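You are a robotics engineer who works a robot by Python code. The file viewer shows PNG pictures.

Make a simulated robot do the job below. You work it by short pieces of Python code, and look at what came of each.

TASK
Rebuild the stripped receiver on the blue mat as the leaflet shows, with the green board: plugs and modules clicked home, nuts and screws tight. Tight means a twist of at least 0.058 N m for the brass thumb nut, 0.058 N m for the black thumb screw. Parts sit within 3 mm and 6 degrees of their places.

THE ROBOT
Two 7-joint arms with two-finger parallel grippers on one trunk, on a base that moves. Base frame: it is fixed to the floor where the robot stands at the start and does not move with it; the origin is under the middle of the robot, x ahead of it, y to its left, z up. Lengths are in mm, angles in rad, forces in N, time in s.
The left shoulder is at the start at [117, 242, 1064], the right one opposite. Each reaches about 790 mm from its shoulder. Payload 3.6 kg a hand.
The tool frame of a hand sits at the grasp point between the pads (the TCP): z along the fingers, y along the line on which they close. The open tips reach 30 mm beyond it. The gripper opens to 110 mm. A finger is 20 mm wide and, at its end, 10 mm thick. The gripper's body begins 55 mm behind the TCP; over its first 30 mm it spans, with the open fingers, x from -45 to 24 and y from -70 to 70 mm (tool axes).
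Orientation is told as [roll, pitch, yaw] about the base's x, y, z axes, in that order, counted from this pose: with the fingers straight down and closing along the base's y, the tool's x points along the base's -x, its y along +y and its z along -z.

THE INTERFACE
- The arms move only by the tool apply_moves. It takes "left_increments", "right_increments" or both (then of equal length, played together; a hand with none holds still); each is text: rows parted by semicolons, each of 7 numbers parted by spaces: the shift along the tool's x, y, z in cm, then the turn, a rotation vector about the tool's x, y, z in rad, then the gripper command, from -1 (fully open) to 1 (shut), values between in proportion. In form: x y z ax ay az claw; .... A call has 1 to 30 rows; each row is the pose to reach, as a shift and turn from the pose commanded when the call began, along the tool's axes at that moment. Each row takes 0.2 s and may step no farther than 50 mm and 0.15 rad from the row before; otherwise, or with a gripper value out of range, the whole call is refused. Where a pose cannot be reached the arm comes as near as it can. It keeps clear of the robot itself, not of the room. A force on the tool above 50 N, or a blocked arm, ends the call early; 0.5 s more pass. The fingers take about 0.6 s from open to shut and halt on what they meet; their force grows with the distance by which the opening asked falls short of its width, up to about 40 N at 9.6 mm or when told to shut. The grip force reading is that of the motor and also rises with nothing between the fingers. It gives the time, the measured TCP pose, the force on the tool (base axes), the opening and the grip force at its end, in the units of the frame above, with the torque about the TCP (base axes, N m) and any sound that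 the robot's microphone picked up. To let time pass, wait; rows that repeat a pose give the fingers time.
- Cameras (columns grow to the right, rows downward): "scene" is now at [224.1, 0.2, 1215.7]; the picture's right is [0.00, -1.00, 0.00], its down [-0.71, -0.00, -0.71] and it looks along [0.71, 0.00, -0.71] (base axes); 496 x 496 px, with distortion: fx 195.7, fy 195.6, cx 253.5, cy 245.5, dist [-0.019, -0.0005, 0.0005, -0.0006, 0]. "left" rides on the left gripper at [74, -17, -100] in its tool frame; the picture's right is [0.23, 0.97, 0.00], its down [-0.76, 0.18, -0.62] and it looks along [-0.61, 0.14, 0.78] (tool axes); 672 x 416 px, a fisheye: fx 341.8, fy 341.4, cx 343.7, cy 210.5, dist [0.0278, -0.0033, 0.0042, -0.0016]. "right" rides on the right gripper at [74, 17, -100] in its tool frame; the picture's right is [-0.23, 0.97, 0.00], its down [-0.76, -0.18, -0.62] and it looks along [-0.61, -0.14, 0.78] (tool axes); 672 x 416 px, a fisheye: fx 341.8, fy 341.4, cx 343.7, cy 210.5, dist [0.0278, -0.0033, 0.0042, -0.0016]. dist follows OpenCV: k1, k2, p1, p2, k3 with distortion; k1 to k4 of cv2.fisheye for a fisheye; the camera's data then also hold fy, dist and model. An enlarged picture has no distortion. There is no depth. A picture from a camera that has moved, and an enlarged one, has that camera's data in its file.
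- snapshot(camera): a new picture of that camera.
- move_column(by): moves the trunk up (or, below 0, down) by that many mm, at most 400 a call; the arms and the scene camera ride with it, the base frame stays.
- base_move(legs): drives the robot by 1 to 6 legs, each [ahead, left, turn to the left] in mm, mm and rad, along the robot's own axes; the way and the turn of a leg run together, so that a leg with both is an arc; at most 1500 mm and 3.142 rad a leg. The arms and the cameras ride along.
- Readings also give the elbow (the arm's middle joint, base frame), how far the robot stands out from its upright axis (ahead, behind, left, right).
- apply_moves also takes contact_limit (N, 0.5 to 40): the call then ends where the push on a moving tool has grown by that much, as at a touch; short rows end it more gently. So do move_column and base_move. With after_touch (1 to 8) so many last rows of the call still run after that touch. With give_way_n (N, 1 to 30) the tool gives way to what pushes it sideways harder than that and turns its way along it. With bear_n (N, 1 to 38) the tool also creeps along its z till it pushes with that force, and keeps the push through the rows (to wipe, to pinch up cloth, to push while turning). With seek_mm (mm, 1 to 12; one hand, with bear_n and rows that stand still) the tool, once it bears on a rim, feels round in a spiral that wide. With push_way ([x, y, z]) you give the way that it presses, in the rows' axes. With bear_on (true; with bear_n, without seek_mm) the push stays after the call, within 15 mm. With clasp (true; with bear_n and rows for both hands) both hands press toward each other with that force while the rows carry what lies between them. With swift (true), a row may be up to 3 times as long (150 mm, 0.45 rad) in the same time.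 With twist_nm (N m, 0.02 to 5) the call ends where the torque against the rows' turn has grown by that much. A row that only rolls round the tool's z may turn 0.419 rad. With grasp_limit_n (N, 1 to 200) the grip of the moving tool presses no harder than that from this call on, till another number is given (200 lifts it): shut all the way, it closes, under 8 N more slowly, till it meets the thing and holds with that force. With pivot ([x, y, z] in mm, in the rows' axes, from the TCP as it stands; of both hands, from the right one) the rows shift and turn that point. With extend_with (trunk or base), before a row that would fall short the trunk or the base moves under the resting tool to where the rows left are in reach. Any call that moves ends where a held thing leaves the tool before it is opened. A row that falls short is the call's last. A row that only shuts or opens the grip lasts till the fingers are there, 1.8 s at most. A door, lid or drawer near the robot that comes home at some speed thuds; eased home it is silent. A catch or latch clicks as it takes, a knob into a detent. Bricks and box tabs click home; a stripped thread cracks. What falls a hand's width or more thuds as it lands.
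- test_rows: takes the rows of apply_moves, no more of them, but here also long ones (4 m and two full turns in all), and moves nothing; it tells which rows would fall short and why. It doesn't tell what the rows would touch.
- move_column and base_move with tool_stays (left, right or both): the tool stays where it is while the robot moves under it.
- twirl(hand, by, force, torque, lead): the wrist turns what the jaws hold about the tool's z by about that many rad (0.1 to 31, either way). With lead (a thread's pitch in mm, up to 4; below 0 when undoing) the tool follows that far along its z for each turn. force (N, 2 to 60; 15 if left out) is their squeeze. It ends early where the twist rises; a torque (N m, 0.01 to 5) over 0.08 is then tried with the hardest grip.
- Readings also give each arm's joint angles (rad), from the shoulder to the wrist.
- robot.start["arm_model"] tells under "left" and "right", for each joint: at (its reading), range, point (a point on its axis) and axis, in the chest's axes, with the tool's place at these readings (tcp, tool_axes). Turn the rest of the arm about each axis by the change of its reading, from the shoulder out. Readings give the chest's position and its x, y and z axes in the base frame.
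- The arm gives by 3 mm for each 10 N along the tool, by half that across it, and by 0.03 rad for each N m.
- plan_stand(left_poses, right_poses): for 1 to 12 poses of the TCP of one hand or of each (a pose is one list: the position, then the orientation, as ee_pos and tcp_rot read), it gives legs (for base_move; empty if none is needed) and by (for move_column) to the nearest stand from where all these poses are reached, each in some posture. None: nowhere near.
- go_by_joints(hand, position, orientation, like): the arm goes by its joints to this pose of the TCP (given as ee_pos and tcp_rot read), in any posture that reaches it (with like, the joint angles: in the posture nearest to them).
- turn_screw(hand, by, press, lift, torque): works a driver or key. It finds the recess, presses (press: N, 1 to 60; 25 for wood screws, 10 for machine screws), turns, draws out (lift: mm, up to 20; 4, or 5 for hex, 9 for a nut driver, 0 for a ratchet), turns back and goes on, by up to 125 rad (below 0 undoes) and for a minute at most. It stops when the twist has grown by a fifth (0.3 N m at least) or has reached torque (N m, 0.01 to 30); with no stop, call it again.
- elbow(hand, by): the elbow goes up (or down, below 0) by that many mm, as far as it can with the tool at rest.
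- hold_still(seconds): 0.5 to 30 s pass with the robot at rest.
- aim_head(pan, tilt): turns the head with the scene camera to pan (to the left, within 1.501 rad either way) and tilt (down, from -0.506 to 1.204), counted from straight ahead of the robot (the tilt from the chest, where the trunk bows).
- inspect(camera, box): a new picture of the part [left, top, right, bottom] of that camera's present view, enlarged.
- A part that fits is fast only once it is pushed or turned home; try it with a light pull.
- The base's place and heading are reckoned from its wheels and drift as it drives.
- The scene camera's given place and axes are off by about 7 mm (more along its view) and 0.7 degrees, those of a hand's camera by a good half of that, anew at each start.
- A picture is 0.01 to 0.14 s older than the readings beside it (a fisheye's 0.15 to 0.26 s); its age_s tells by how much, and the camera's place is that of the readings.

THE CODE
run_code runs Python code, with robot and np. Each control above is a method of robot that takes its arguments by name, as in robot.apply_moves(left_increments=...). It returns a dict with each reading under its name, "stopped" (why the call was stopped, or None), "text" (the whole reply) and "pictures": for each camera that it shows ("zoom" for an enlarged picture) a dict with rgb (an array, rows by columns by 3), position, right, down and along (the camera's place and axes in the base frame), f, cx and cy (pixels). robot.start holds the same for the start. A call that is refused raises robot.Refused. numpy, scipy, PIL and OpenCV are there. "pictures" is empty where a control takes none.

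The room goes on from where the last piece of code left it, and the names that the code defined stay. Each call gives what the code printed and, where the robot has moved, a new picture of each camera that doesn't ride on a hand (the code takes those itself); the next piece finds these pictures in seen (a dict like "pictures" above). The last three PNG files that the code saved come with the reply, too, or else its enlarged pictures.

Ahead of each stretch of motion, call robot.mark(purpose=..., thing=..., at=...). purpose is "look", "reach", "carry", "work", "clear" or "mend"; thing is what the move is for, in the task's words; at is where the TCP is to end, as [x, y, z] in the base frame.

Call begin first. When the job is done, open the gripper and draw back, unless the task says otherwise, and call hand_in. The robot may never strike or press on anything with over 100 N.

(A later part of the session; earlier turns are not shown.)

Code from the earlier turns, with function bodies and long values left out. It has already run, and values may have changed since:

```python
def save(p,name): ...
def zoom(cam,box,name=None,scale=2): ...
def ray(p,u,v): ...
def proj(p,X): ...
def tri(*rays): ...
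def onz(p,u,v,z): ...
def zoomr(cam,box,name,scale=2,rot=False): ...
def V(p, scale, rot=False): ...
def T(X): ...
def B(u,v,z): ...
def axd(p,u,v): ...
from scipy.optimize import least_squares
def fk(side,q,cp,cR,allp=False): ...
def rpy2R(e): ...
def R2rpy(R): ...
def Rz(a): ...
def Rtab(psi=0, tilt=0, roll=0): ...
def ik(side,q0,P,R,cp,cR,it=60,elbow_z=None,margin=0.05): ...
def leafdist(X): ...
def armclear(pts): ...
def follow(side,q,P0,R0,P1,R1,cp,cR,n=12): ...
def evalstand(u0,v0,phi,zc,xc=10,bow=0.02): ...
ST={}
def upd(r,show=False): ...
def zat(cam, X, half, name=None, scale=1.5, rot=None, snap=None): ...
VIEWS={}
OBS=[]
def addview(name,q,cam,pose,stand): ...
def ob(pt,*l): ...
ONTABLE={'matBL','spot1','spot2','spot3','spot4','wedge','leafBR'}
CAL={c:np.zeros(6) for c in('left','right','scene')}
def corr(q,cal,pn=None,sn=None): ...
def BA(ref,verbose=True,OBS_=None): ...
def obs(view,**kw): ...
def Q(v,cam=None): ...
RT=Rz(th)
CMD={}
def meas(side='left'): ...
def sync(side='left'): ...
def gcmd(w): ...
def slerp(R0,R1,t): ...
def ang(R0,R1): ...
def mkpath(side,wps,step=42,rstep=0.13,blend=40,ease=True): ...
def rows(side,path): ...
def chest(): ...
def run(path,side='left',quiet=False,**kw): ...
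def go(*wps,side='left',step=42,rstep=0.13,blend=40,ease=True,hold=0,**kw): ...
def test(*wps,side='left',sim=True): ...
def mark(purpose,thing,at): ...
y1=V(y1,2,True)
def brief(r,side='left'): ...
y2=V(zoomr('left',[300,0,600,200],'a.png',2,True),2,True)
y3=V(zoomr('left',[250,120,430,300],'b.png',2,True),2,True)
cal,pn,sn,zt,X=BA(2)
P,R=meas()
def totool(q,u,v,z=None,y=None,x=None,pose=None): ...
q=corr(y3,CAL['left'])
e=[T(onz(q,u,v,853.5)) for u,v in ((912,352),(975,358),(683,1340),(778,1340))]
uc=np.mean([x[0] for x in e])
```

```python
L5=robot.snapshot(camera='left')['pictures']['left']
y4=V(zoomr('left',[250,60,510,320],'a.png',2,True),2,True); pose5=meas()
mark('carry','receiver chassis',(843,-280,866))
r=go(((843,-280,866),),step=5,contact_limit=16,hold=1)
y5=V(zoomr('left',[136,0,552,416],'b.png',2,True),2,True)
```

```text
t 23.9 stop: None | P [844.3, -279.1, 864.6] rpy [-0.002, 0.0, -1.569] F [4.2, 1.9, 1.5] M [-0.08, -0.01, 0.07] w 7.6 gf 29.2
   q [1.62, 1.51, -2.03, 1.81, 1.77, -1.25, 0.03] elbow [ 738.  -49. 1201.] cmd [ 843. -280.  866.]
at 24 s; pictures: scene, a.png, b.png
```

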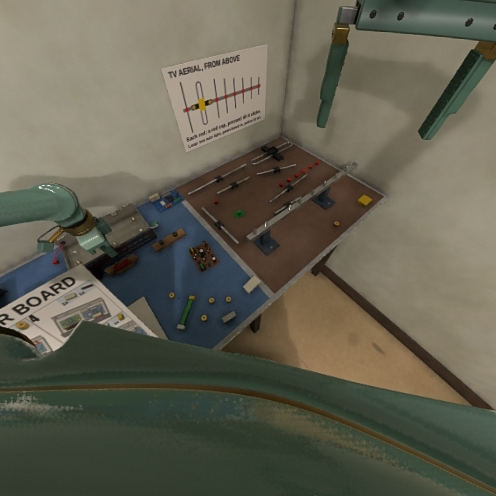

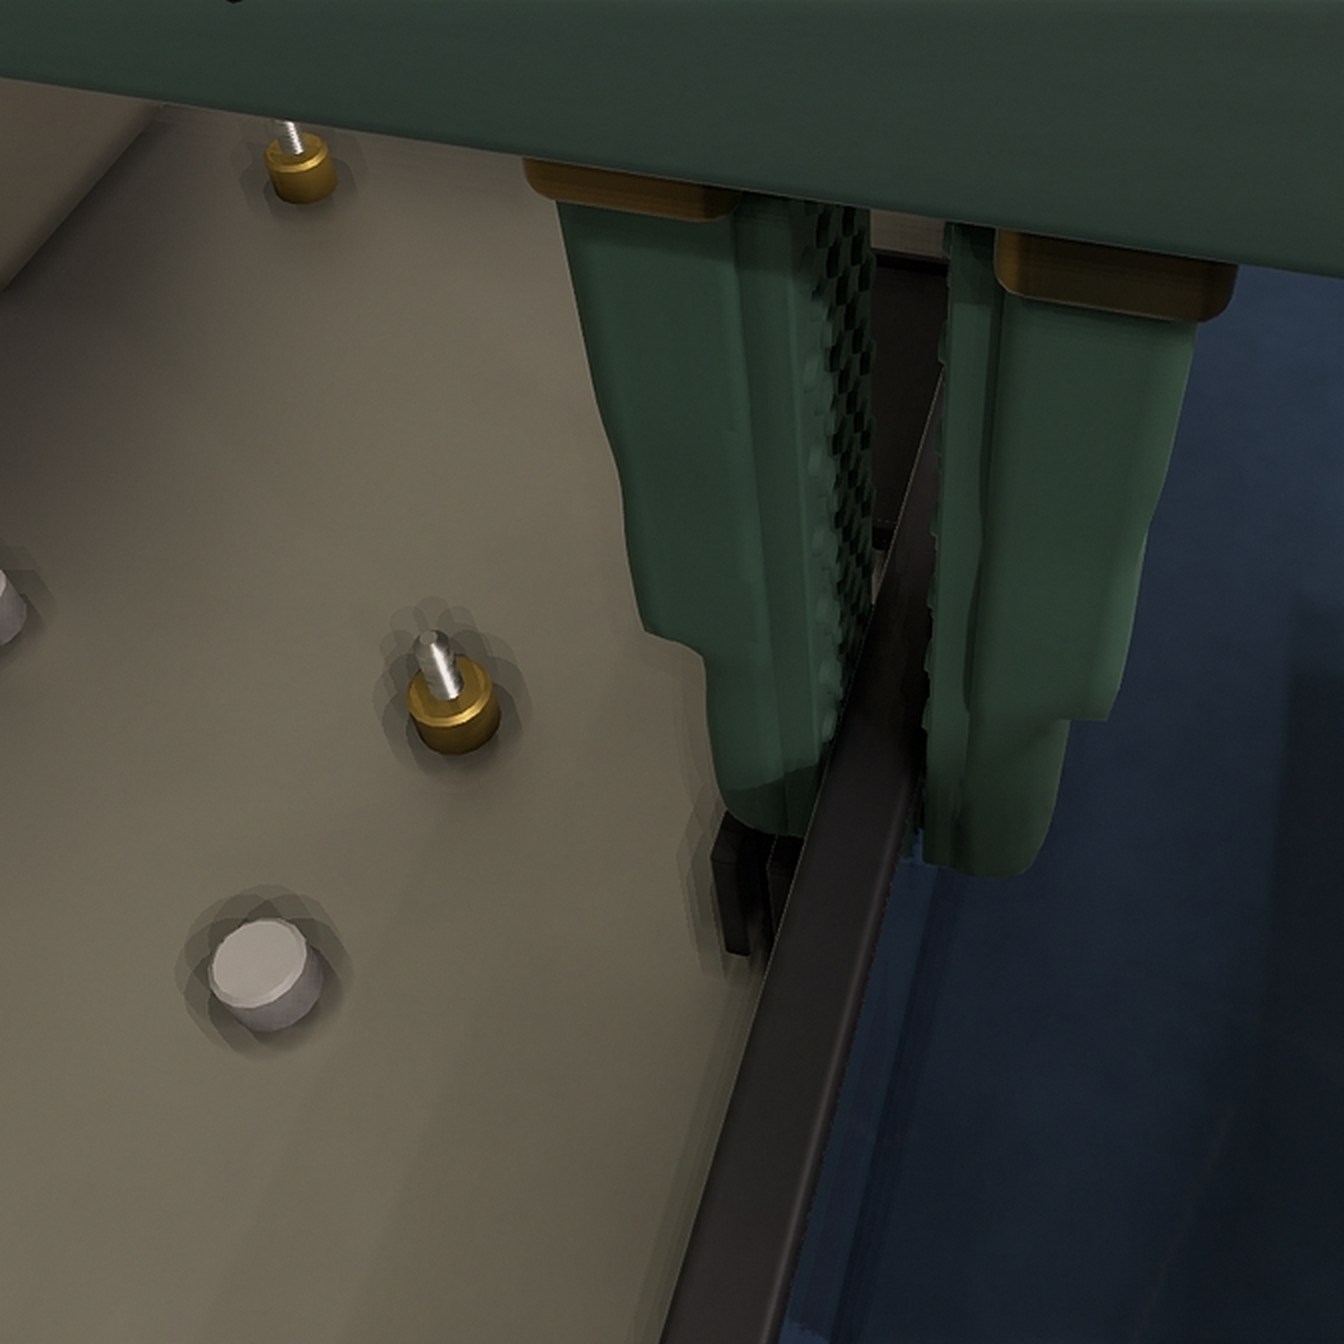

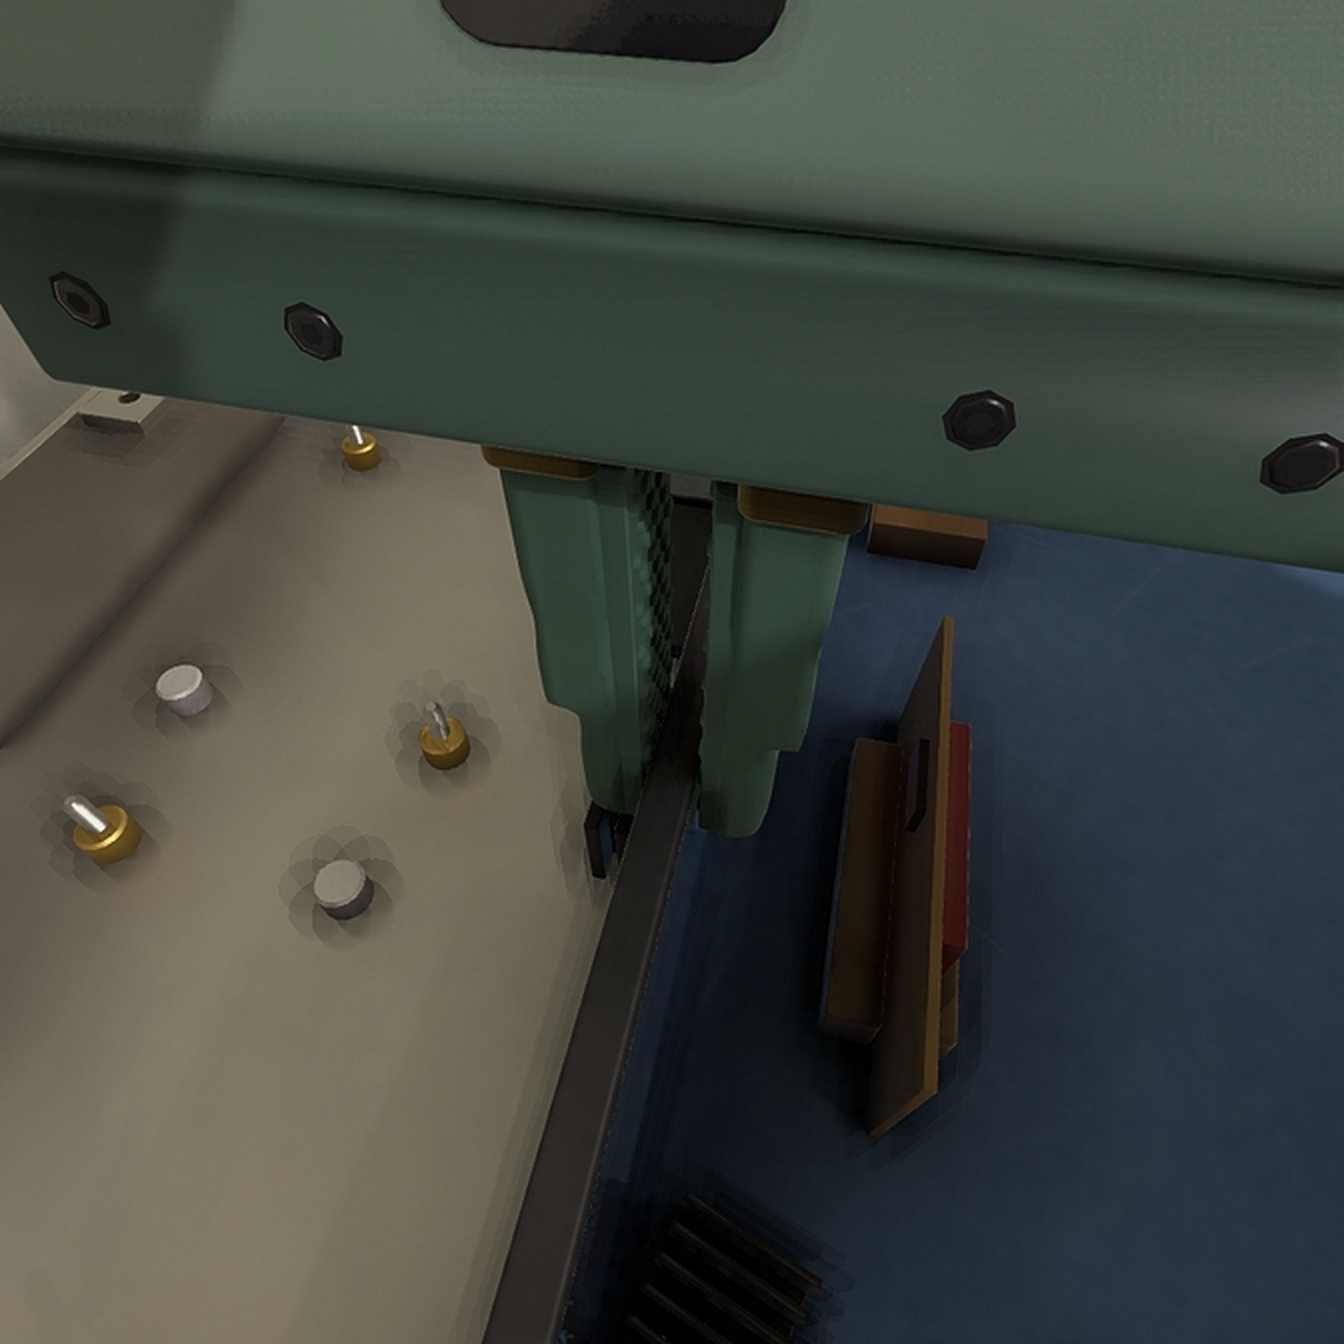

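```python
def test(*wps,side='left',sim=True):
    p=mkpath(side,wps); k=max(1,int(np.ceil(len(p)/30))); pp=p[::-1][::k][::-1]
    print('test:',robot.test_rows(**{side+'_increments':rows(side,pp)})['text'])
    if sim:
        cp,cR=chest(); q=np.array(ST[side+'_joint angles']); mc=1e9
        for P,R,g in p:
            q,e1,e2,pts=ik(side,q,P,R,cp,cR,it=15); mc=min(mc,armclear(pts))
        print(' sim: err %.1f q'%e1,[round(float(x),2) for x in q],'elbow',pts[3].round(0),'d',round(np.linalg.norm(pts[5]-pts[1])),'leaflet clearance',round(mc))
for a,b in (((372,226),(1055,310,)),((513,135),(1115,272)),((398,262),(1064,322))):
    print(T(tri(ray(Q('w4'),*a),ray(Q('x1'),*b))[0]))
for a,b in (((372,226),(643,250)),((513,135),(702,223)),((398,262),(651,263)),((535,167),(712,235))):
    X_,res=tri(ray(Q('w4'),*a),ray(Q('x2'),*b)); print(T(X_),res)
Rb=Rtab(0,0.42)
test(((843,-280,866),None,26),((843,-280,915),),((975,-492,905),Rb,58))
test(((843,-280,866),None,26),((843,-280,915),),((975,-492,905),Rb,58),((1008,-492,838),))
```

```text
[1032.4 -470.4  811. ]
[1031.1 -506.5  814.8]
[1016.6 -471.1  818.2]
[1023.4 -470.5  825.9] [0.2 0.2]
[1025.7 -505.9  823.4] [0.2 0.2]
[1013.3 -470.4  823.9] [0.5 0.5]
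[1017.7 -506.3  819.5] [0.3 0.3]
test: every row is in reach
 sim: err 0.0 q [1.63, 0.83, -1.97, 1.15, 1.6, -1.22, 1.75] elbow [ 775. -256. 1192.] d 535 leaflet clearance 137
test: every row is in reach
 sim: err 0.0 q [1.43, 0.66, -1.92, 0.72, 1.66, -1.02, 1.46] elbow [ 755. -301. 1140.] d 582 leaflet clearance 103
at 24 s; pictures: scene
```

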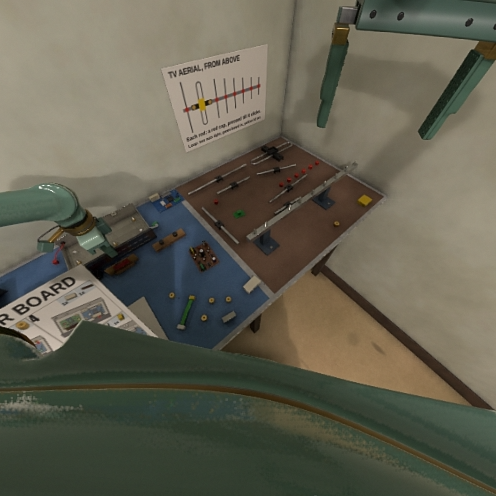

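```python
mark('clear','receiver chassis',(843,-280,915))
r=go((None,None,26),ease=False,quiet=True)
mark('reach','blue board',(1008,-489,838))
r=go(((843,-280,925),),((980,-489,902),Rb,58))
b1=V(zoomr('left',[230,30,470,270],'a.png',2,True),2,True); pb1=meas()
b2=V(zoomr('left',[136,0,672,416],'b.png',2,True),2,True)
```

```text
t 29.3 stop: None | P [978.4, -490.2, 901.3] rpy [0.0, -0.417, -0.002] F [0.7, -0.5, -0.5] M [0.02, -0.02, 0.0] w 57.8 gf 0.0
   q [1.61, 0.84, -1.95, 1.13, 1.6, -1.22, 1.72] elbow [ 772. -257. 1186.] cmd [ 980. -489.  902.]
at 29 s; pictures: scene, a.png, b.png
```

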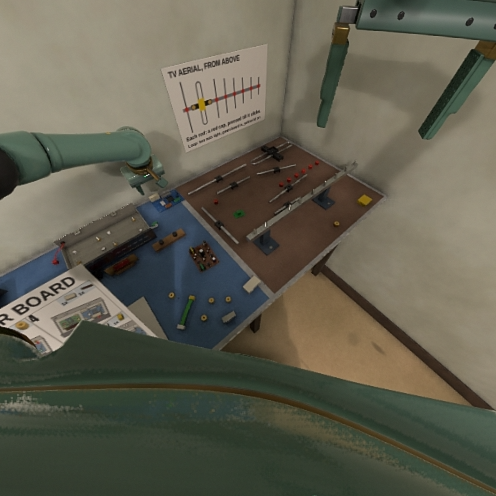

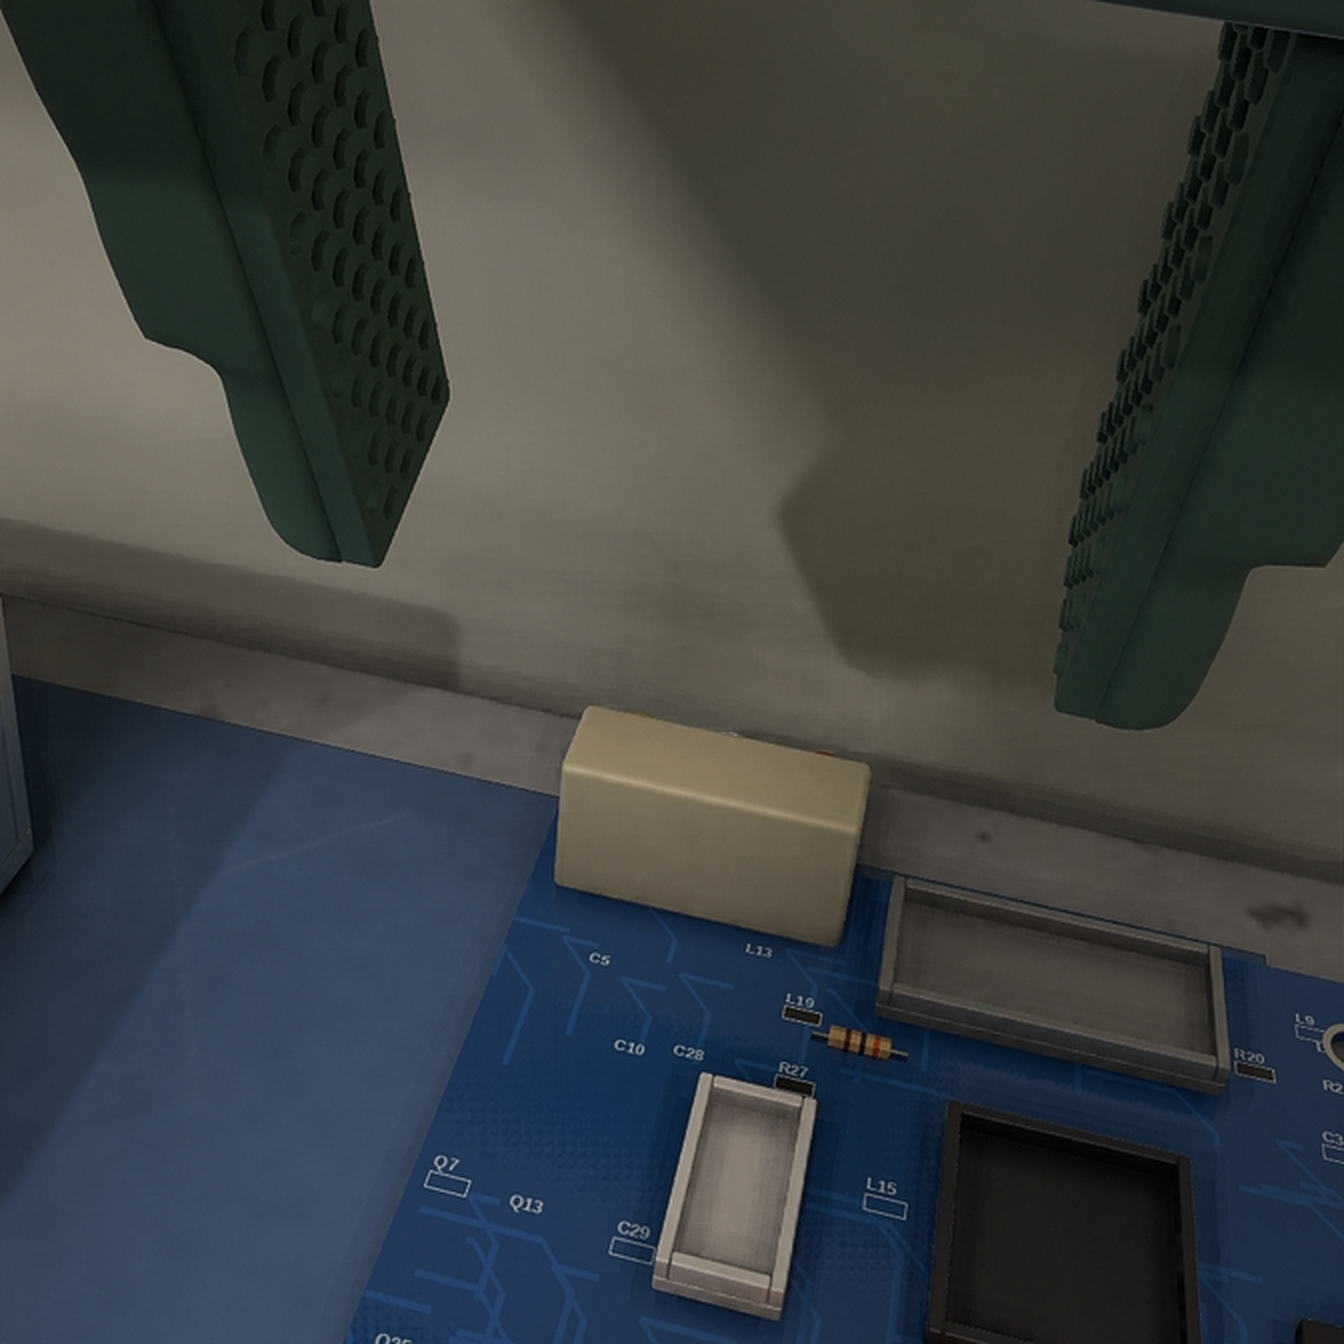

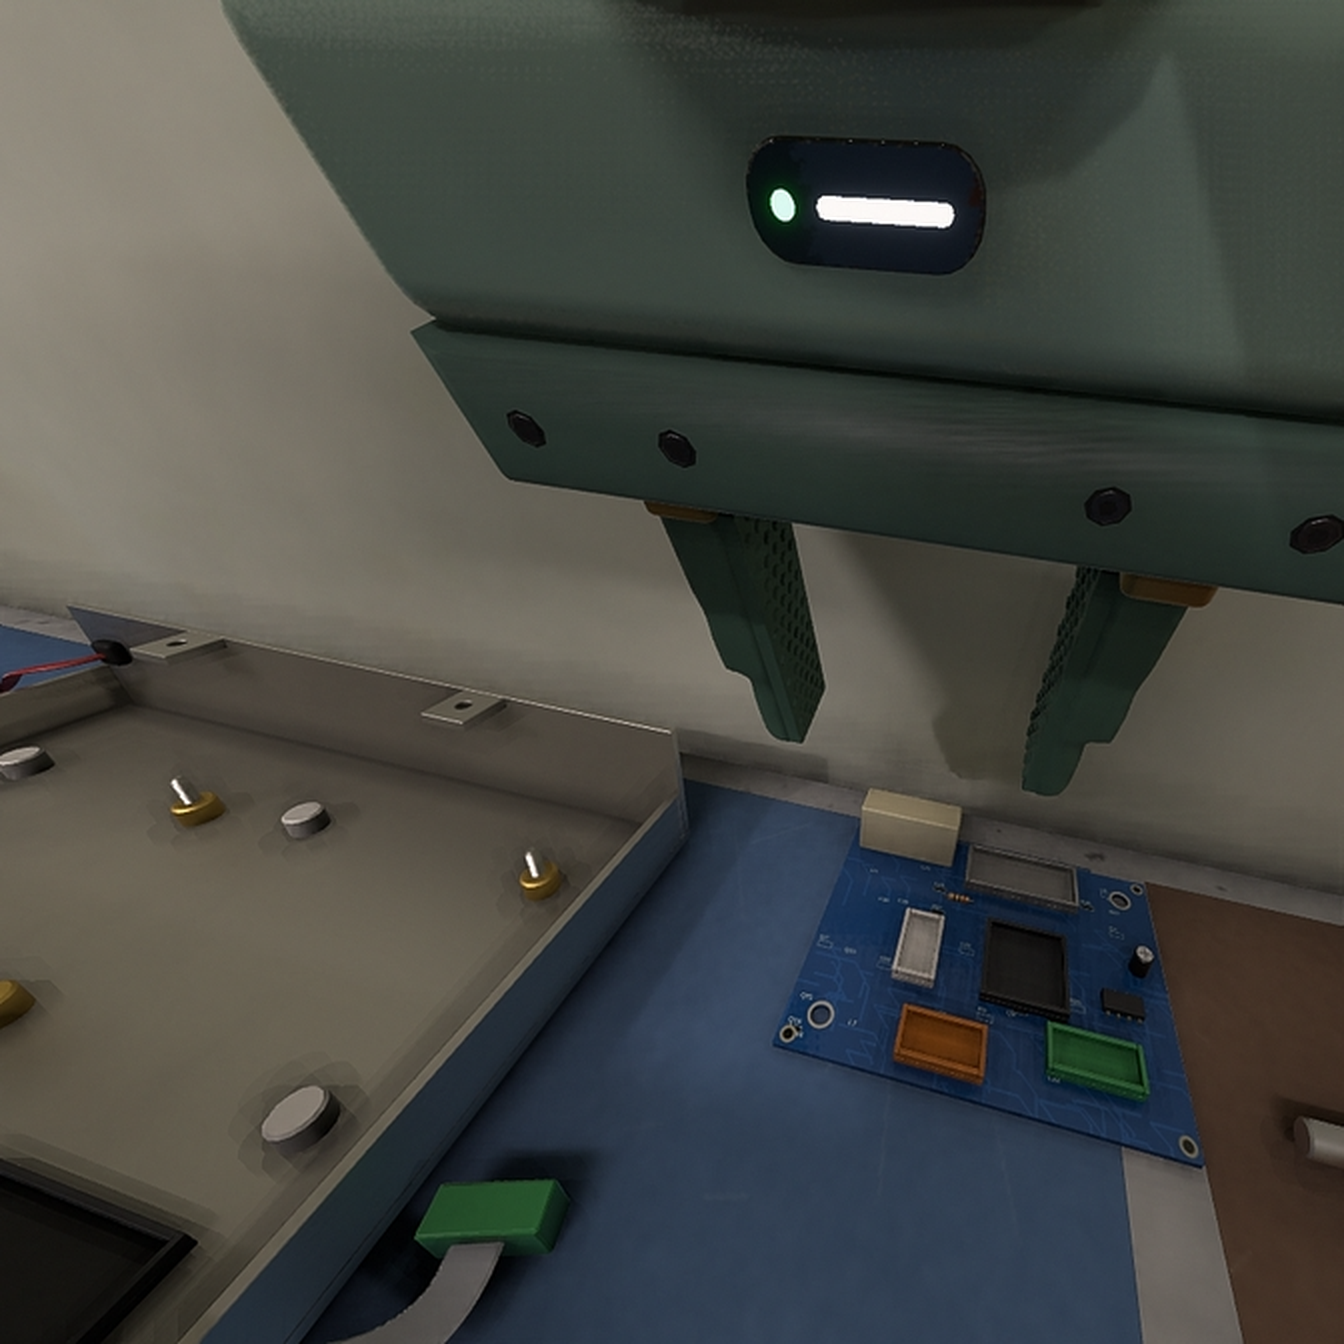

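```python
b3=V(zoomr('left',[150,0,410,150],'a.png',2,True),2,True)
```

```text
at 29 s; pictures: a.png
```

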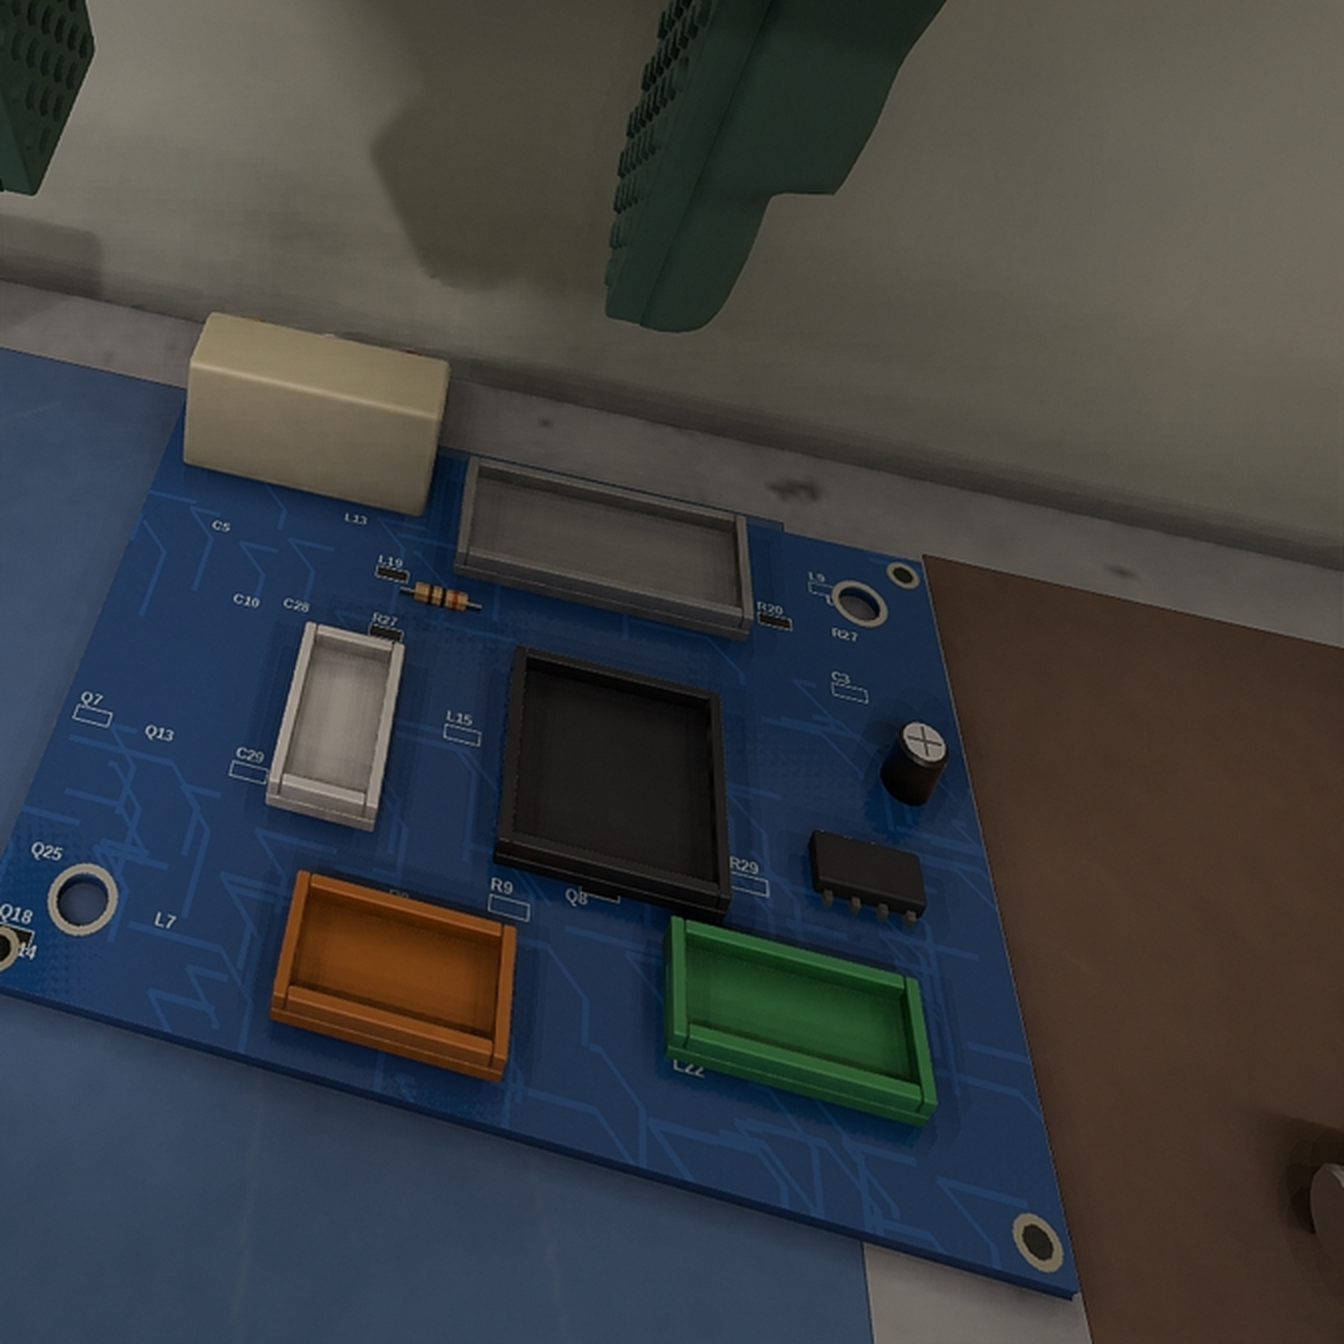

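```python
for n,q in (('b1',b1),('b2',b2),('b3',b3)): addview(n,q,'left','L6',2)
addview('y4',y4,'left','L5',2)
obs('y4',padFL=(260,963),sFR=(431,637))
obs('b3',bH_FL=(83,899),bH_BR=(859,604),bS_FR=(1038,1242),bS_BR=(902,575),bcap=(924,742),bres=(440,597),tspot=(795,489))
obs('b2',bH_FL=(820,1014),bH_BR=(1119,901),bS_FR=(1188,1146),bS_FL=(787,1033),bS_BR=(1136,889))
obs('w4',bS_FL=(565,526),bS_BR=(792,17),bcap=(842,108),bres=(600,237),tspot=(714,14))
obs('y3',bS_FL=(510,206))
obs('x1',bS_FL=(1129,429),bS_BR=(1231,228),bcap=(1249,262))
obs('x2',bS_FL=(721,354),bS_BR=(822,199),bcap=(837,220))
FING=[]
poseL4=(np.array([877.2,-271.9,949.3]),rpy2R([-0.006,-0.001,-1.571]))
def nomtool(q,pose):
    # the nominal view expressed in the tool frame
    P,R=pose; A=R.T@RT.T; q=dict(q); q['position']=R.T@(RT.T@np.array(q['position'])-P)
    for k in('right','down','along'): q[k]=A@np.array(q[k])
    return q
print(nomtool(y3,poseL4)['position'],nomtool(b1,pb1)['position'],[np.round(nomtool(b1,pb1)[k]*1000,1) for k in('right','down','along')],[np.round(nomtool(y3,poseL4)[k]*1000,1) for k in('right','down','along')])
for q,pose,w,l in ((y3,poseL4,40.0,[(1,1,298,1061),(-1,1,394,800),(1,-1,992,1206)]),(b1,pb1,57.8,[(1,1,379,567),(-1,1,449,397),(1,-1,1056,711)])):
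    for sx,sy,u,v in l: FING.append((nomtool(q,pose),w,sx,sy,u,v))
EXTRA=[]
def BA(ref,verbose=True,usef=True):
    O=OBS
    names=sorted({o[0] for o in O}); used=sorted({o[1] for o in O})
    poses=sorted({VIEWS[v]['pose'] for v in used}); stands=sorted({VIEWS[v]['stand'] for v in used}-{ref}); cams=['left','right','scene']
    X0=[]
    for n in names:
        rs=[ray(corr(VIEWS[v]['q'],CAL[VIEWS[v]['cam']]),u,w) for p,v,u,w in O if p==n]
        if len({VIEWS[v]['pose'] for p,v,u,w in O if p==n})>1: X0.append(tri(*rs)[0])
        else: o,d=rs[0]; X0.append(o+d*(812-o[2])/d[2])
    nP,nS=len(poses),len(stands)
    def unpack(x):
        i=18; cal=dict(zip(cams,x[:18].reshape(3,6)*[.01,.01,.01,1,1,1])); pn=dict(zip(poses,x[i:i+6*nP].reshape(-1,6)*[.01,.01,.01,1,1,1])); i+=6*nP
        sn=dict(zip(stands,x[i:i+3*nS].reshape(-1,3)*[1,1,.01])); i+=3*nS
        return cal,pn,sn,x[i],x[i+1:i+3],dict(zip(names,x[i+3:].reshape(-1,3)))
    byv={v:[(j,names.index(o[0]),o[2],o[3]) for j,o in enumerate(O) if o[1]==v] for v in used}
    byv={v:np.array(l) for v,l in byv.items()}
    def f(x):
        cal,pn,sn,zt,fe,X=unpack(x); XX=x[21+6*nP+3*nS:].reshape(-1,3); res=np.zeros((len(O),2))
        for v in used:
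            q=corr(VIEWS[v]['q'],cal[VIEWS[v]['cam']],pn[VIEWS[v]['pose']],sn.get(VIEWS[v]['stand'])); b=byv[v]
            D=XX[b[:,1].astype(int)]-q['position']; z=D@q['along']
            res[b[:,0].astype(int)]=(np.c_[q['cx']+q['f']*(D@q['right'])/z,q['cy']+q['f']*(D@q['down'])/z]-b[:,2:])/1.5
        o=list(res.ravel())
        for c in cams: k=1 if c=='scene' else .6; o+=list(cal[c]/np.array([.008,.008,.008,4,4,6])/k)
        for p in poses: o+=list(pn[p]/np.array([.002]*3+[.7]*3))
        for s in stands: o+=list(sn[s]/np.array([6,6,.01]))
        for n in names:
            if n in ONTABLE: o.append((X[n][2]-zt)/0.7)
        o.append((zt-805)/20); o+=[(fe[0]-0.6)/0.6,(fe[1]-30)/1.0]
        if usef:
            for q,w,sx,sy,u,v in FING: o+=list((proj(corr(q,cal['left']),[10*sx,sy*(w/2+fe[0]),fe[1]])-[u,v])/3)
        for e in EXTRA: o+=list(e(X,zt))
        return np.array(o)
    x0=np.r_[np.concatenate([CAL[c]/[.01,.01,.01,1,1,1] for c in cams]),np.zeros(6*nP+3*nS),803,0.6,30,np.ravel(X0)]
    s=least_squares(f,x0,loss='soft_l1',f_scale=2,max_nfev=25)
    cal,pn,sn,zt,fe,X=unpack(s.x)
    sd=np.sqrt(np.diag(np.linalg.pinv(s.jac.T@s.jac)))
    if verbose:
        for i,c in enumerate(cams): print(c,cal[c]*[1000,1000,1000,1,1,1],'+-',sd[6*i:6*i+6]*[10,10,10,1,1,1])
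        print('stands',{k:v*[1,1,1000] for k,v in sn.items()},'table',round(zt,1),'+-',round(sd[18+6*nP+3*nS],1),'finger',fe)
        res=s.fun[:2*len(O)].reshape(-1,2)*1.5; print('rms',res.std(),[(O[i][0],O[i][1],res[i].round(1)) for i in range(len(O)) if np.abs(res[i]).max()>4])
    return cal,pn,sn,zt,X
ONTABLE|={'tspot'}
for uf in (False,True):
    cal,pn,sn,zt,X=BA(2,usef=uf)
    print({k:T(X[k]) for k in X if k.startswith(('bH','bS','s','pad','tab'))})
CAL.update(cal); print(pn['L6']*[1000,1000,1000,1,1,1])
```

```text
[  73.4  -16.8 -101.2] [ 72.2 -17.  -99.3] [array([-227. , -973.8,    0.5]), array([ 761.9, -177.3,  622.9]), array([-606.6,  141.7,  782.2])] [array([-227.8, -973.8,   -1.4]), array([ 762. , -179.2,  622.3]), array([-606.2,  140.7,  782.8])]
left [ 3.1 -1.3 -0.6 -2.4  1.1 -1. ] +- [1.8 2.1 2.2 0.9 1.6 1.5]
right [ 6.2  5.2 -5.5 -0.2 -0.6 -1. ] +- [2.6 2.8 3.  1.7 1.9 2. ]
scene [ 3.   2.4  3.4  3.5  1.6 -5.2] +- [2.  2.1 2.5 1.7 1.8 1.9]
stands {0: array([ 3.3, -4. , -0. ]), 1: array([ 1.4, -1.3, -0.8])} table 802.1 +- 2.2 finger [ 0.6 30. ]
rms 0.8410835127589553 []
{'bH_BR': array([1019. , -566.3,  801.9]), 'bH_FL': array([ 953.9, -476.7,  802.8]), 'bS_BR': array([1026. , -573.2,  801.8]), 'bS_FL': array([ 946.8, -469.9,  803.3]), 'bS_FR': array([ 948.2, -573.8,  801.7]), 'padBL': array([ 987. , -168.5,  814.9]), 'padBR': array([ 993.6, -282.2,  814.2]), 'padFL': array([ 935.3, -246.4,  815.1]), 'padFR': array([ 929.9, -372.1,  815. ]), 'sBL': array([ 987.3, -246.4,  824.7]), 'sBR': array([ 993.5, -372.2,  824.2]), 'sFL': array([ 935.4, -168.5,  824.5]), 'sFR': array([ 930. , -282.8,  824.6]), 'scr1': array([ 801.3, -411.3,  822.2]), 'scr2': array([ 801.1, -461.1,  823.1]), 'spot1': array([ 603.7, -360.8,  802. ]), 'spot2': array([1013.5,   37.3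,  802.1]), 'spot3': array([ 871.1, -433.4,  801.9]), 'spot4': array([ 778.4, -481.9,  801.8]), 'tabL': array([1018.3, -211.3,  853.6]), 'tabR': array([1018.9, -331. ,  853.2])}
left [ 3.9 -0.7  1.  -1.8  3.1 -1.7] +- [1.8 1.9 1.8 0.3 0.6 1. ]
right [ 6.1  6.2 -4.5  0.9  0.1 -2. ] +- [2.5 2.8 2.8 1.6 1.7 1.8]
scene [ 3.1  3.1  4.4  3.8  3.6 -6.3] +- [2.  2.  2.2 1.3 1.5 1.6]
stands {0: array([ 2.5, -2.1,  0.1]), 1: array([ 0.8, -1.2, -0.9])} table 800.5 +- 1.3 finger [ 1.1 29.9]
rms 0.8421163349634686 []
{'bH_BR': array([1018.2, -566.4,  800.3]), 'bH_FL': array([ 953. , -476.5,  801.3]), 'bS_BR': array([1025.2, -573.3,  800.2]), 'bS_FL': array([ 945.8, -469.7,  801.8]), 'bS_FR': array([ 947.1, -573.8,  800.2]), 'padBL': array([ 986.7, -167.6,  813.3]), 'padBR': array([ 993.1, -281.6,  812.6]), 'padFL': array([ 934.8, -245.6,  813.4]), 'padFR': array([ 929.1, -371.6,  813.5]), 'sBL': array([ 986.8, -245.7,  823.1]), 'sBR': array([ 992.9, -371.8,  822.6]), 'sFL': array([ 935. , -167.5,  822.9]), 'sFR': array([ 929.3, -282.1,  823.1]), 'scr1': array([ 800.2, -410.7,  820.7]), 'scr2': array([ 799.9, -460.6,  821.6]), 'spot1': array([ 602.2, -359.8,  800.4]), 'spot2': array([1013.5,   38.5,  800.5]), 'spot3': array([ 870. , -433. ,  800.3]), 'spot4': array([ 777.1, -481.4,  800.2]), 'tabL': array([1017.9, -210.6,  852.1]), 'tabR': array([1018.3, -330.6,  851.7])}
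[ 0.9 -0.2  0.2 -0.5  0.7  0.6]
at 29 s; pictures: none, as the robot has not moved
```

```python
al=np.array([-0.6064,0.1412,0.7825]); al/=np.linalg.norm(al); rt=np.array([0.2272,0.9738,0]); rt-=al*(rt@al); rt/=np.linalg.norm(rt); dn=np.cross(al,rt)
MP=np.array([74.,-17.,-100.]); MM=np.array([rt,dn,al]).T; print(MM.T*1000)
def toolview(q,rot=True):
    q=dict(q); s=-1 if rot else 1
    q['position']=MP; q['right'],q['down'],q['along']=s*rt,s*dn,al; return q
def corrL(q,cal=None,rot=True):
    # correct a displayed (turned) left view; the mount error is told in the axes of the turned picture
    return corr(q,CAL['left'] if cal is None else cal)
def campose(q,rot=True):
    # tool pose (table frame) that the camera's reported place stands for
    s=-1 if rot else 1; M=np.array([s*np.array(q['right']),s*np.array(q['down']),q['along']],float).T
    U,_,Vt=np.linalg.svd(M); R=RT.T@(U@Vt)@MM.T
    return RT.T@np.array(q['position'],float)-R@MP,R
FING=[(toolview(q),w,sx,sy,u,v) for q,w,l in ((y3,40.0,[(1,1,298,1061),(-1,1,394,800),(1,-1,992,1206)]),(b1,57.8,[(1,1,379,567),(-1,1,449,397),(1,-1,1056,711)])) for sx,sy,u,v in l]
cal,pn,sn,zt,X=BA(2); CAL.update(cal)
print({k:T(X[k]) for k in X if k.startswith(('bH','bS','s','pad','tab','bres','bcap'))})
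print({k:(v*[1000,1000,1000,1,1,1]).round(1) for k,v in pn.items()})
print([ (proj(corr(q,cal['left']),[10*sx,sy*(w/2+1.0),30])-[u,v]).round(1) for q,w,sx,sy,u,v in FING])
print(campose(y4)[0],pose5[0],campose(y5)[0])
zb_=T(X['bH_FL'])[2]
for nm,v,pts_,h in (('blockbottom','b3',[(183,462),(421,515)],0),('blocktop','b1',[(588,706),(870,763),(563,767),(856,830)],20),('wall','b1',[(0,596),(570,716)],-1.6)):
    print(nm,[T(onz(Q(v),a,b,zb_+h)) for a,b in pts_])
```

```text
[[ 227.   973.9    0.2]
 [-762.   177.8 -622.6]
 [-606.4  141.2  782.5]]
left [ 3.7 -1.1  0.3 -1.7  1.9 -1.5] +- [1.8 1.9 1.8 0.3 0.6 1. ]
right [ 6.3  5.8 -4.9  0.6 -0.4 -1.6] +- [2.5 2.8 2.8 1.6 1.7 1.8]
scene [ 3.2  2.7  3.9  4.1  2.6 -5.9] +- [1.9 2.  2.2 1.3 1.5 1.6]
stands {0: array([ 2.6, -3.1,  0.2]), 1: array([ 0.9, -1.3, -0.7])} table 801.4 +- 1.3 finger [ 1.1 29.8]
rms 0.8404023987939974 []
{'bH_BR': array([1018.4, -566.7,  801.3]), 'bH_FL': array([ 953.3, -476.9,  802.2]), 'bS_BR': array([1025.5, -573.6,  801.1]), 'bS_FL': array([ 946.1, -470.1,  802.8]), 'bS_FR': array([ 947.5, -574.1,  801.1]), 'bcap': array([ 992.3, -568.8,  809.4]), 'bres': array([1002.4, -509.5,  802.1]), 'padBL': array([ 986.6, -168.3,  814.2]), 'padBR': array([ 993.2, -282.2,  813.6]), 'padFL': array([ 934.8, -246.2,  814.4]), 'padFR': array([ 929.3, -372.1,  814.4]), 'sBL': array([ 986.8, -246.3,  824.1]), 'sBR': array([ 993. , -372.3,  823.6]), 'sFL': array([ 935. , -168.2,  823.9]), 'sFR': array([ 929.5, -282.7,  824. ]), 'scr1': array([ 800.5, -411.3,  821.6]), 'scr2': array([ 800.3, -461.1,  822.5]), 'spot1': array([ 602.7, -360.6,  801.4]), 'spot2': array([1013.3,   37.7,  801.5]), 'spot3': array([ 870.4, -433.5,  801.2]), 'spot4': array([ 777.5, -482. ,  801.2]), 'tabL': array([1017.9, -211.2,  853. ]), 'tabR':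 array([1018.4, -331.1,  852.6])}
{'L1': array([-0. ,  0.1, -0.1, -0.1,  0.1,  0.1]), 'L2': array([-0.4,  0.4, -0. ,  0. , -0.1, -0.2]), 'L3': array([-1.3, -1.1, -0.6,  0.1, -0.3,  0.1]), 'L4': array([ 1.6, -0.1,  1.9, -0.1,  0.1, -1.2]), 'L5': array([-0.3, -1.2,  0.2,  0.9, -0.2,  0.3]), 'L6': array([ 0.5, -0. , -0. , -0.5,  0.3,  0.5]), 'R1': array([-1.4, -0.6,  0.1, -0. , -0. ,  0.1]), 'S1': array([ 1.1, -0.4, -0.4,  0.2, -0.1,  0.3]), 'S2': array([ 0.2,  0.5,  0.2,  0. ,  0. , -0.1]), 'S3': array([-1. ,  0.2, -0.1, -0.2,  0.1, -0.1])}
[array([2.2, 3.2]), array([1.7, 1.8]), array([-1.6,  3.1]), array([0.2, 1.8]), array([ 2.5, -5.3]), array([-1.8, -0.4])]
[ 872.9 -271.6  864.8] [ 873.5 -272.9  865.7] [ 843.2 -279.7  866.5]
blockbottom [array([1014.9, -469.7,  802.2]), array([1015.3, -505.1,  802.2])]
blocktop [array([1025.1, -470. ,  822.2]), array([1025.8, -505.1,  822.2]), array([1014. , -470. ,  822.2]), array([1014.3, -504.9,  822.2])]
wall [array([1045.6, -375.1,  800.6]), array([1046.4, -462.6,  800.6])]
at 29 s; pictures: none, as the robot has not moved
```

```python
Rb=Rtab(0.01,0.42)
r=go(((1012.5,-487.2,841),Rb,52),step=22)
b4=V(zoomr('left',[200,20,460,280],'a.png',2,True),2,True)
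print(campose(b4)[0])
```

```text
t 30.9 stop: None | P [1011.5, -487.6, 840.9] rpy [-0.0, -0.413, 0.009] F [0.3, -0.3, -1.0] M [-0.03, -0.02, 0.03] w 52.2 gf 0.1
   q [1.42, 0.68, -1.87, 0.72, 1.65, -1.05, 1.45] elbow [ 755. -297. 1137.] cmd [1012.5 -487.2  841. ]
[1012.1 -486.5  841. ]
at 31 s; pictures: scene, a.png
```

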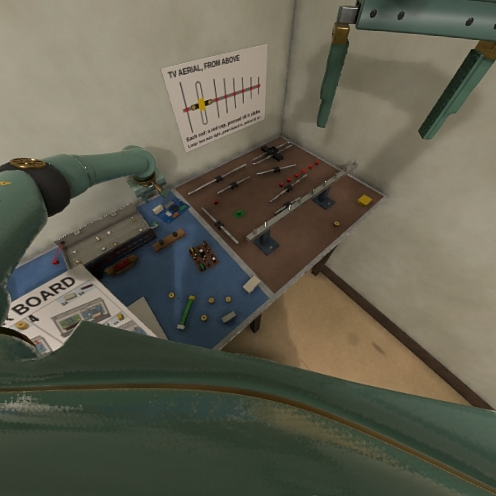

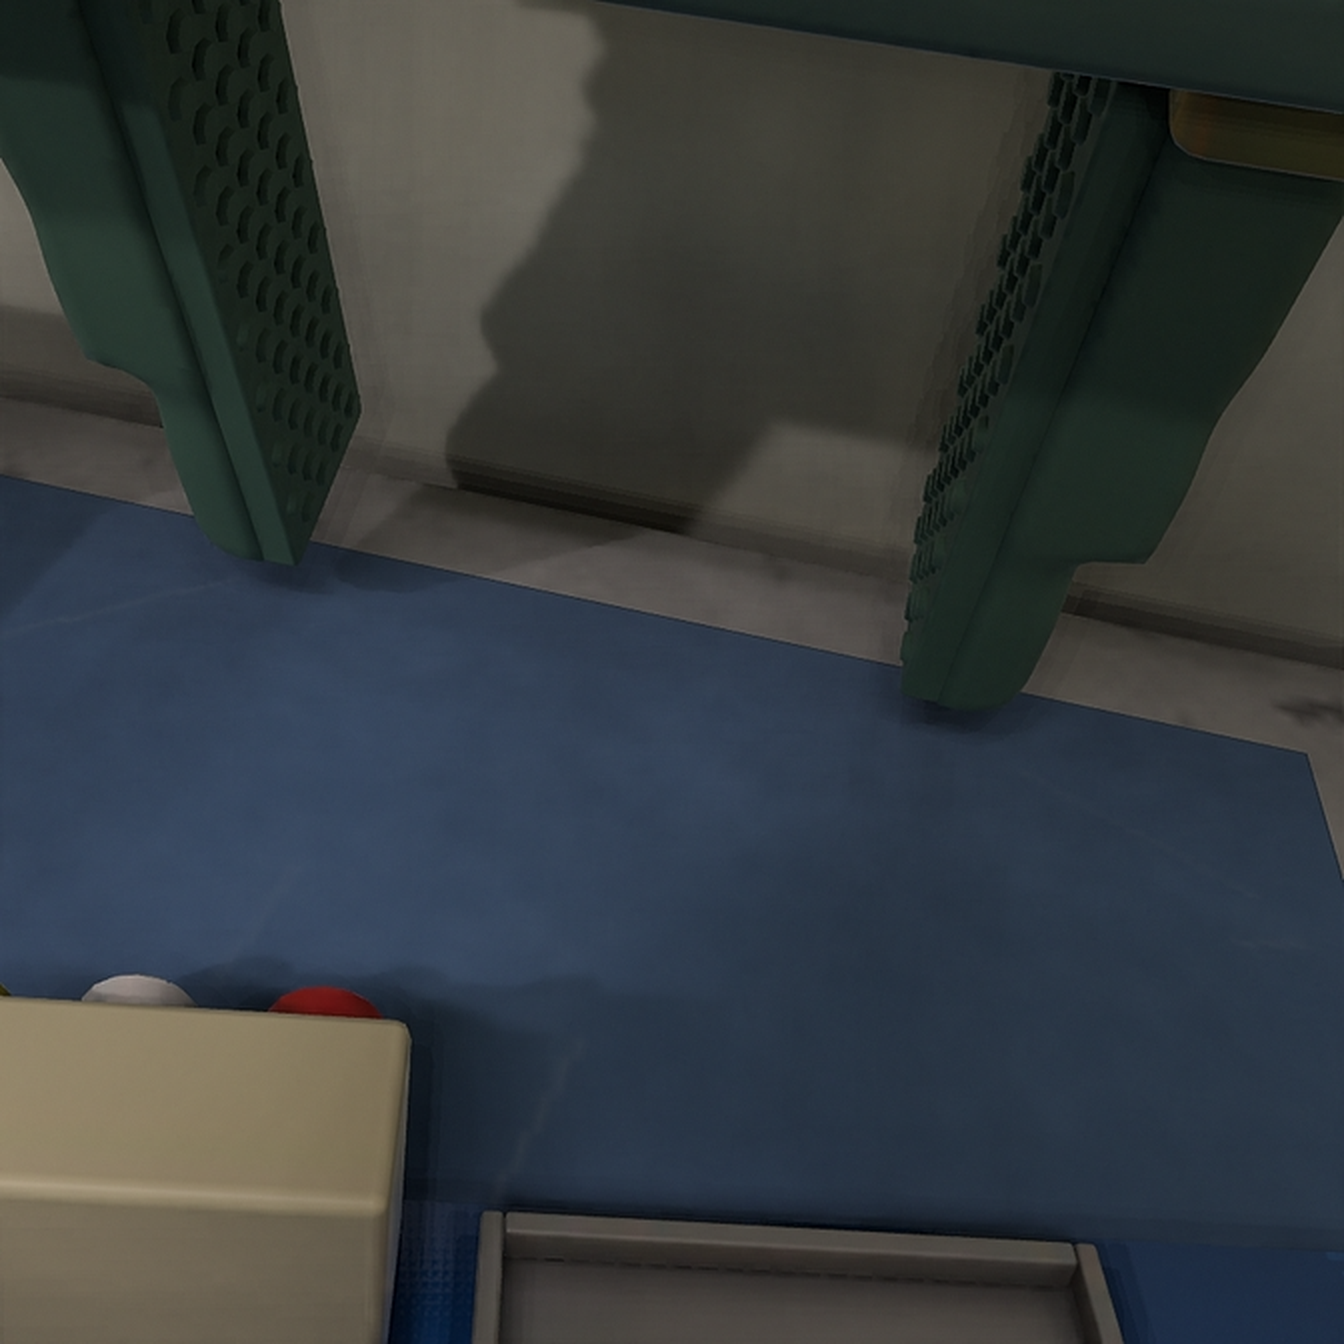

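```python
print(r['text'])
S4=seen['scene']
s4=zat('scene',B(950,-460,810),50,'a.png',2,snap=S4)
b5=V(zoomr('left',[136,0,620,100],'b.png',2,True),2,True)
```

```text
time_s: 30.9
left_ee_pos: [1117.4, -111.2, 840.9]
left_tcp_rot: [0.0, -0.413, 0.359]
left_ft_force: [0.4, -0.2, -1.0]
left_torque: [-0.02, -0.03, 0.03]
left_gripper_width: 52.2
left_grip_force: 0.1
left_joint angles: [1.422, 0.677, -1.873, 0.721, 1.648, -1.047, 1.452]
left_elbow: [810.6, -19.9, 1136.8]
right_ee_pos: [627.0, -490.9, 1265.0]
right_tcp_rot: [0.001, 0.005, -0.554]
right_ft_force: [-0.1, -0.4, -0.2]
right_torque: [-0.04, 0.01, -0.03]
right_gripper_width: 110.0
right_grip_force: 0.0
right_joint angles: [2.391, 0.428, -1.682, 1.674, -1.628, 2.087, -2.602]
right_elbow: [389.8, -656.8, 1401.4]
left joints allow a turn about the tool's z of: [4.363, -1.571]
trunk travel left (down, up): [-332.0, 431.0]
robot x, y, heading: [328.6, -207.8, -0.554]
stands out: [664.0, 287.0, 537.0, 408.0]
chest position: [365.2, -230.3, 1219.6]
chest axes: [[0.8432, -0.5237, -0.1212], [0.5276, 0.8495, -0.0001], [0.103, -0.0639, 0.9926]]
head pan, tilt: [0.201, 0.998]
at 31 s; pictures: a.png, b.png
```

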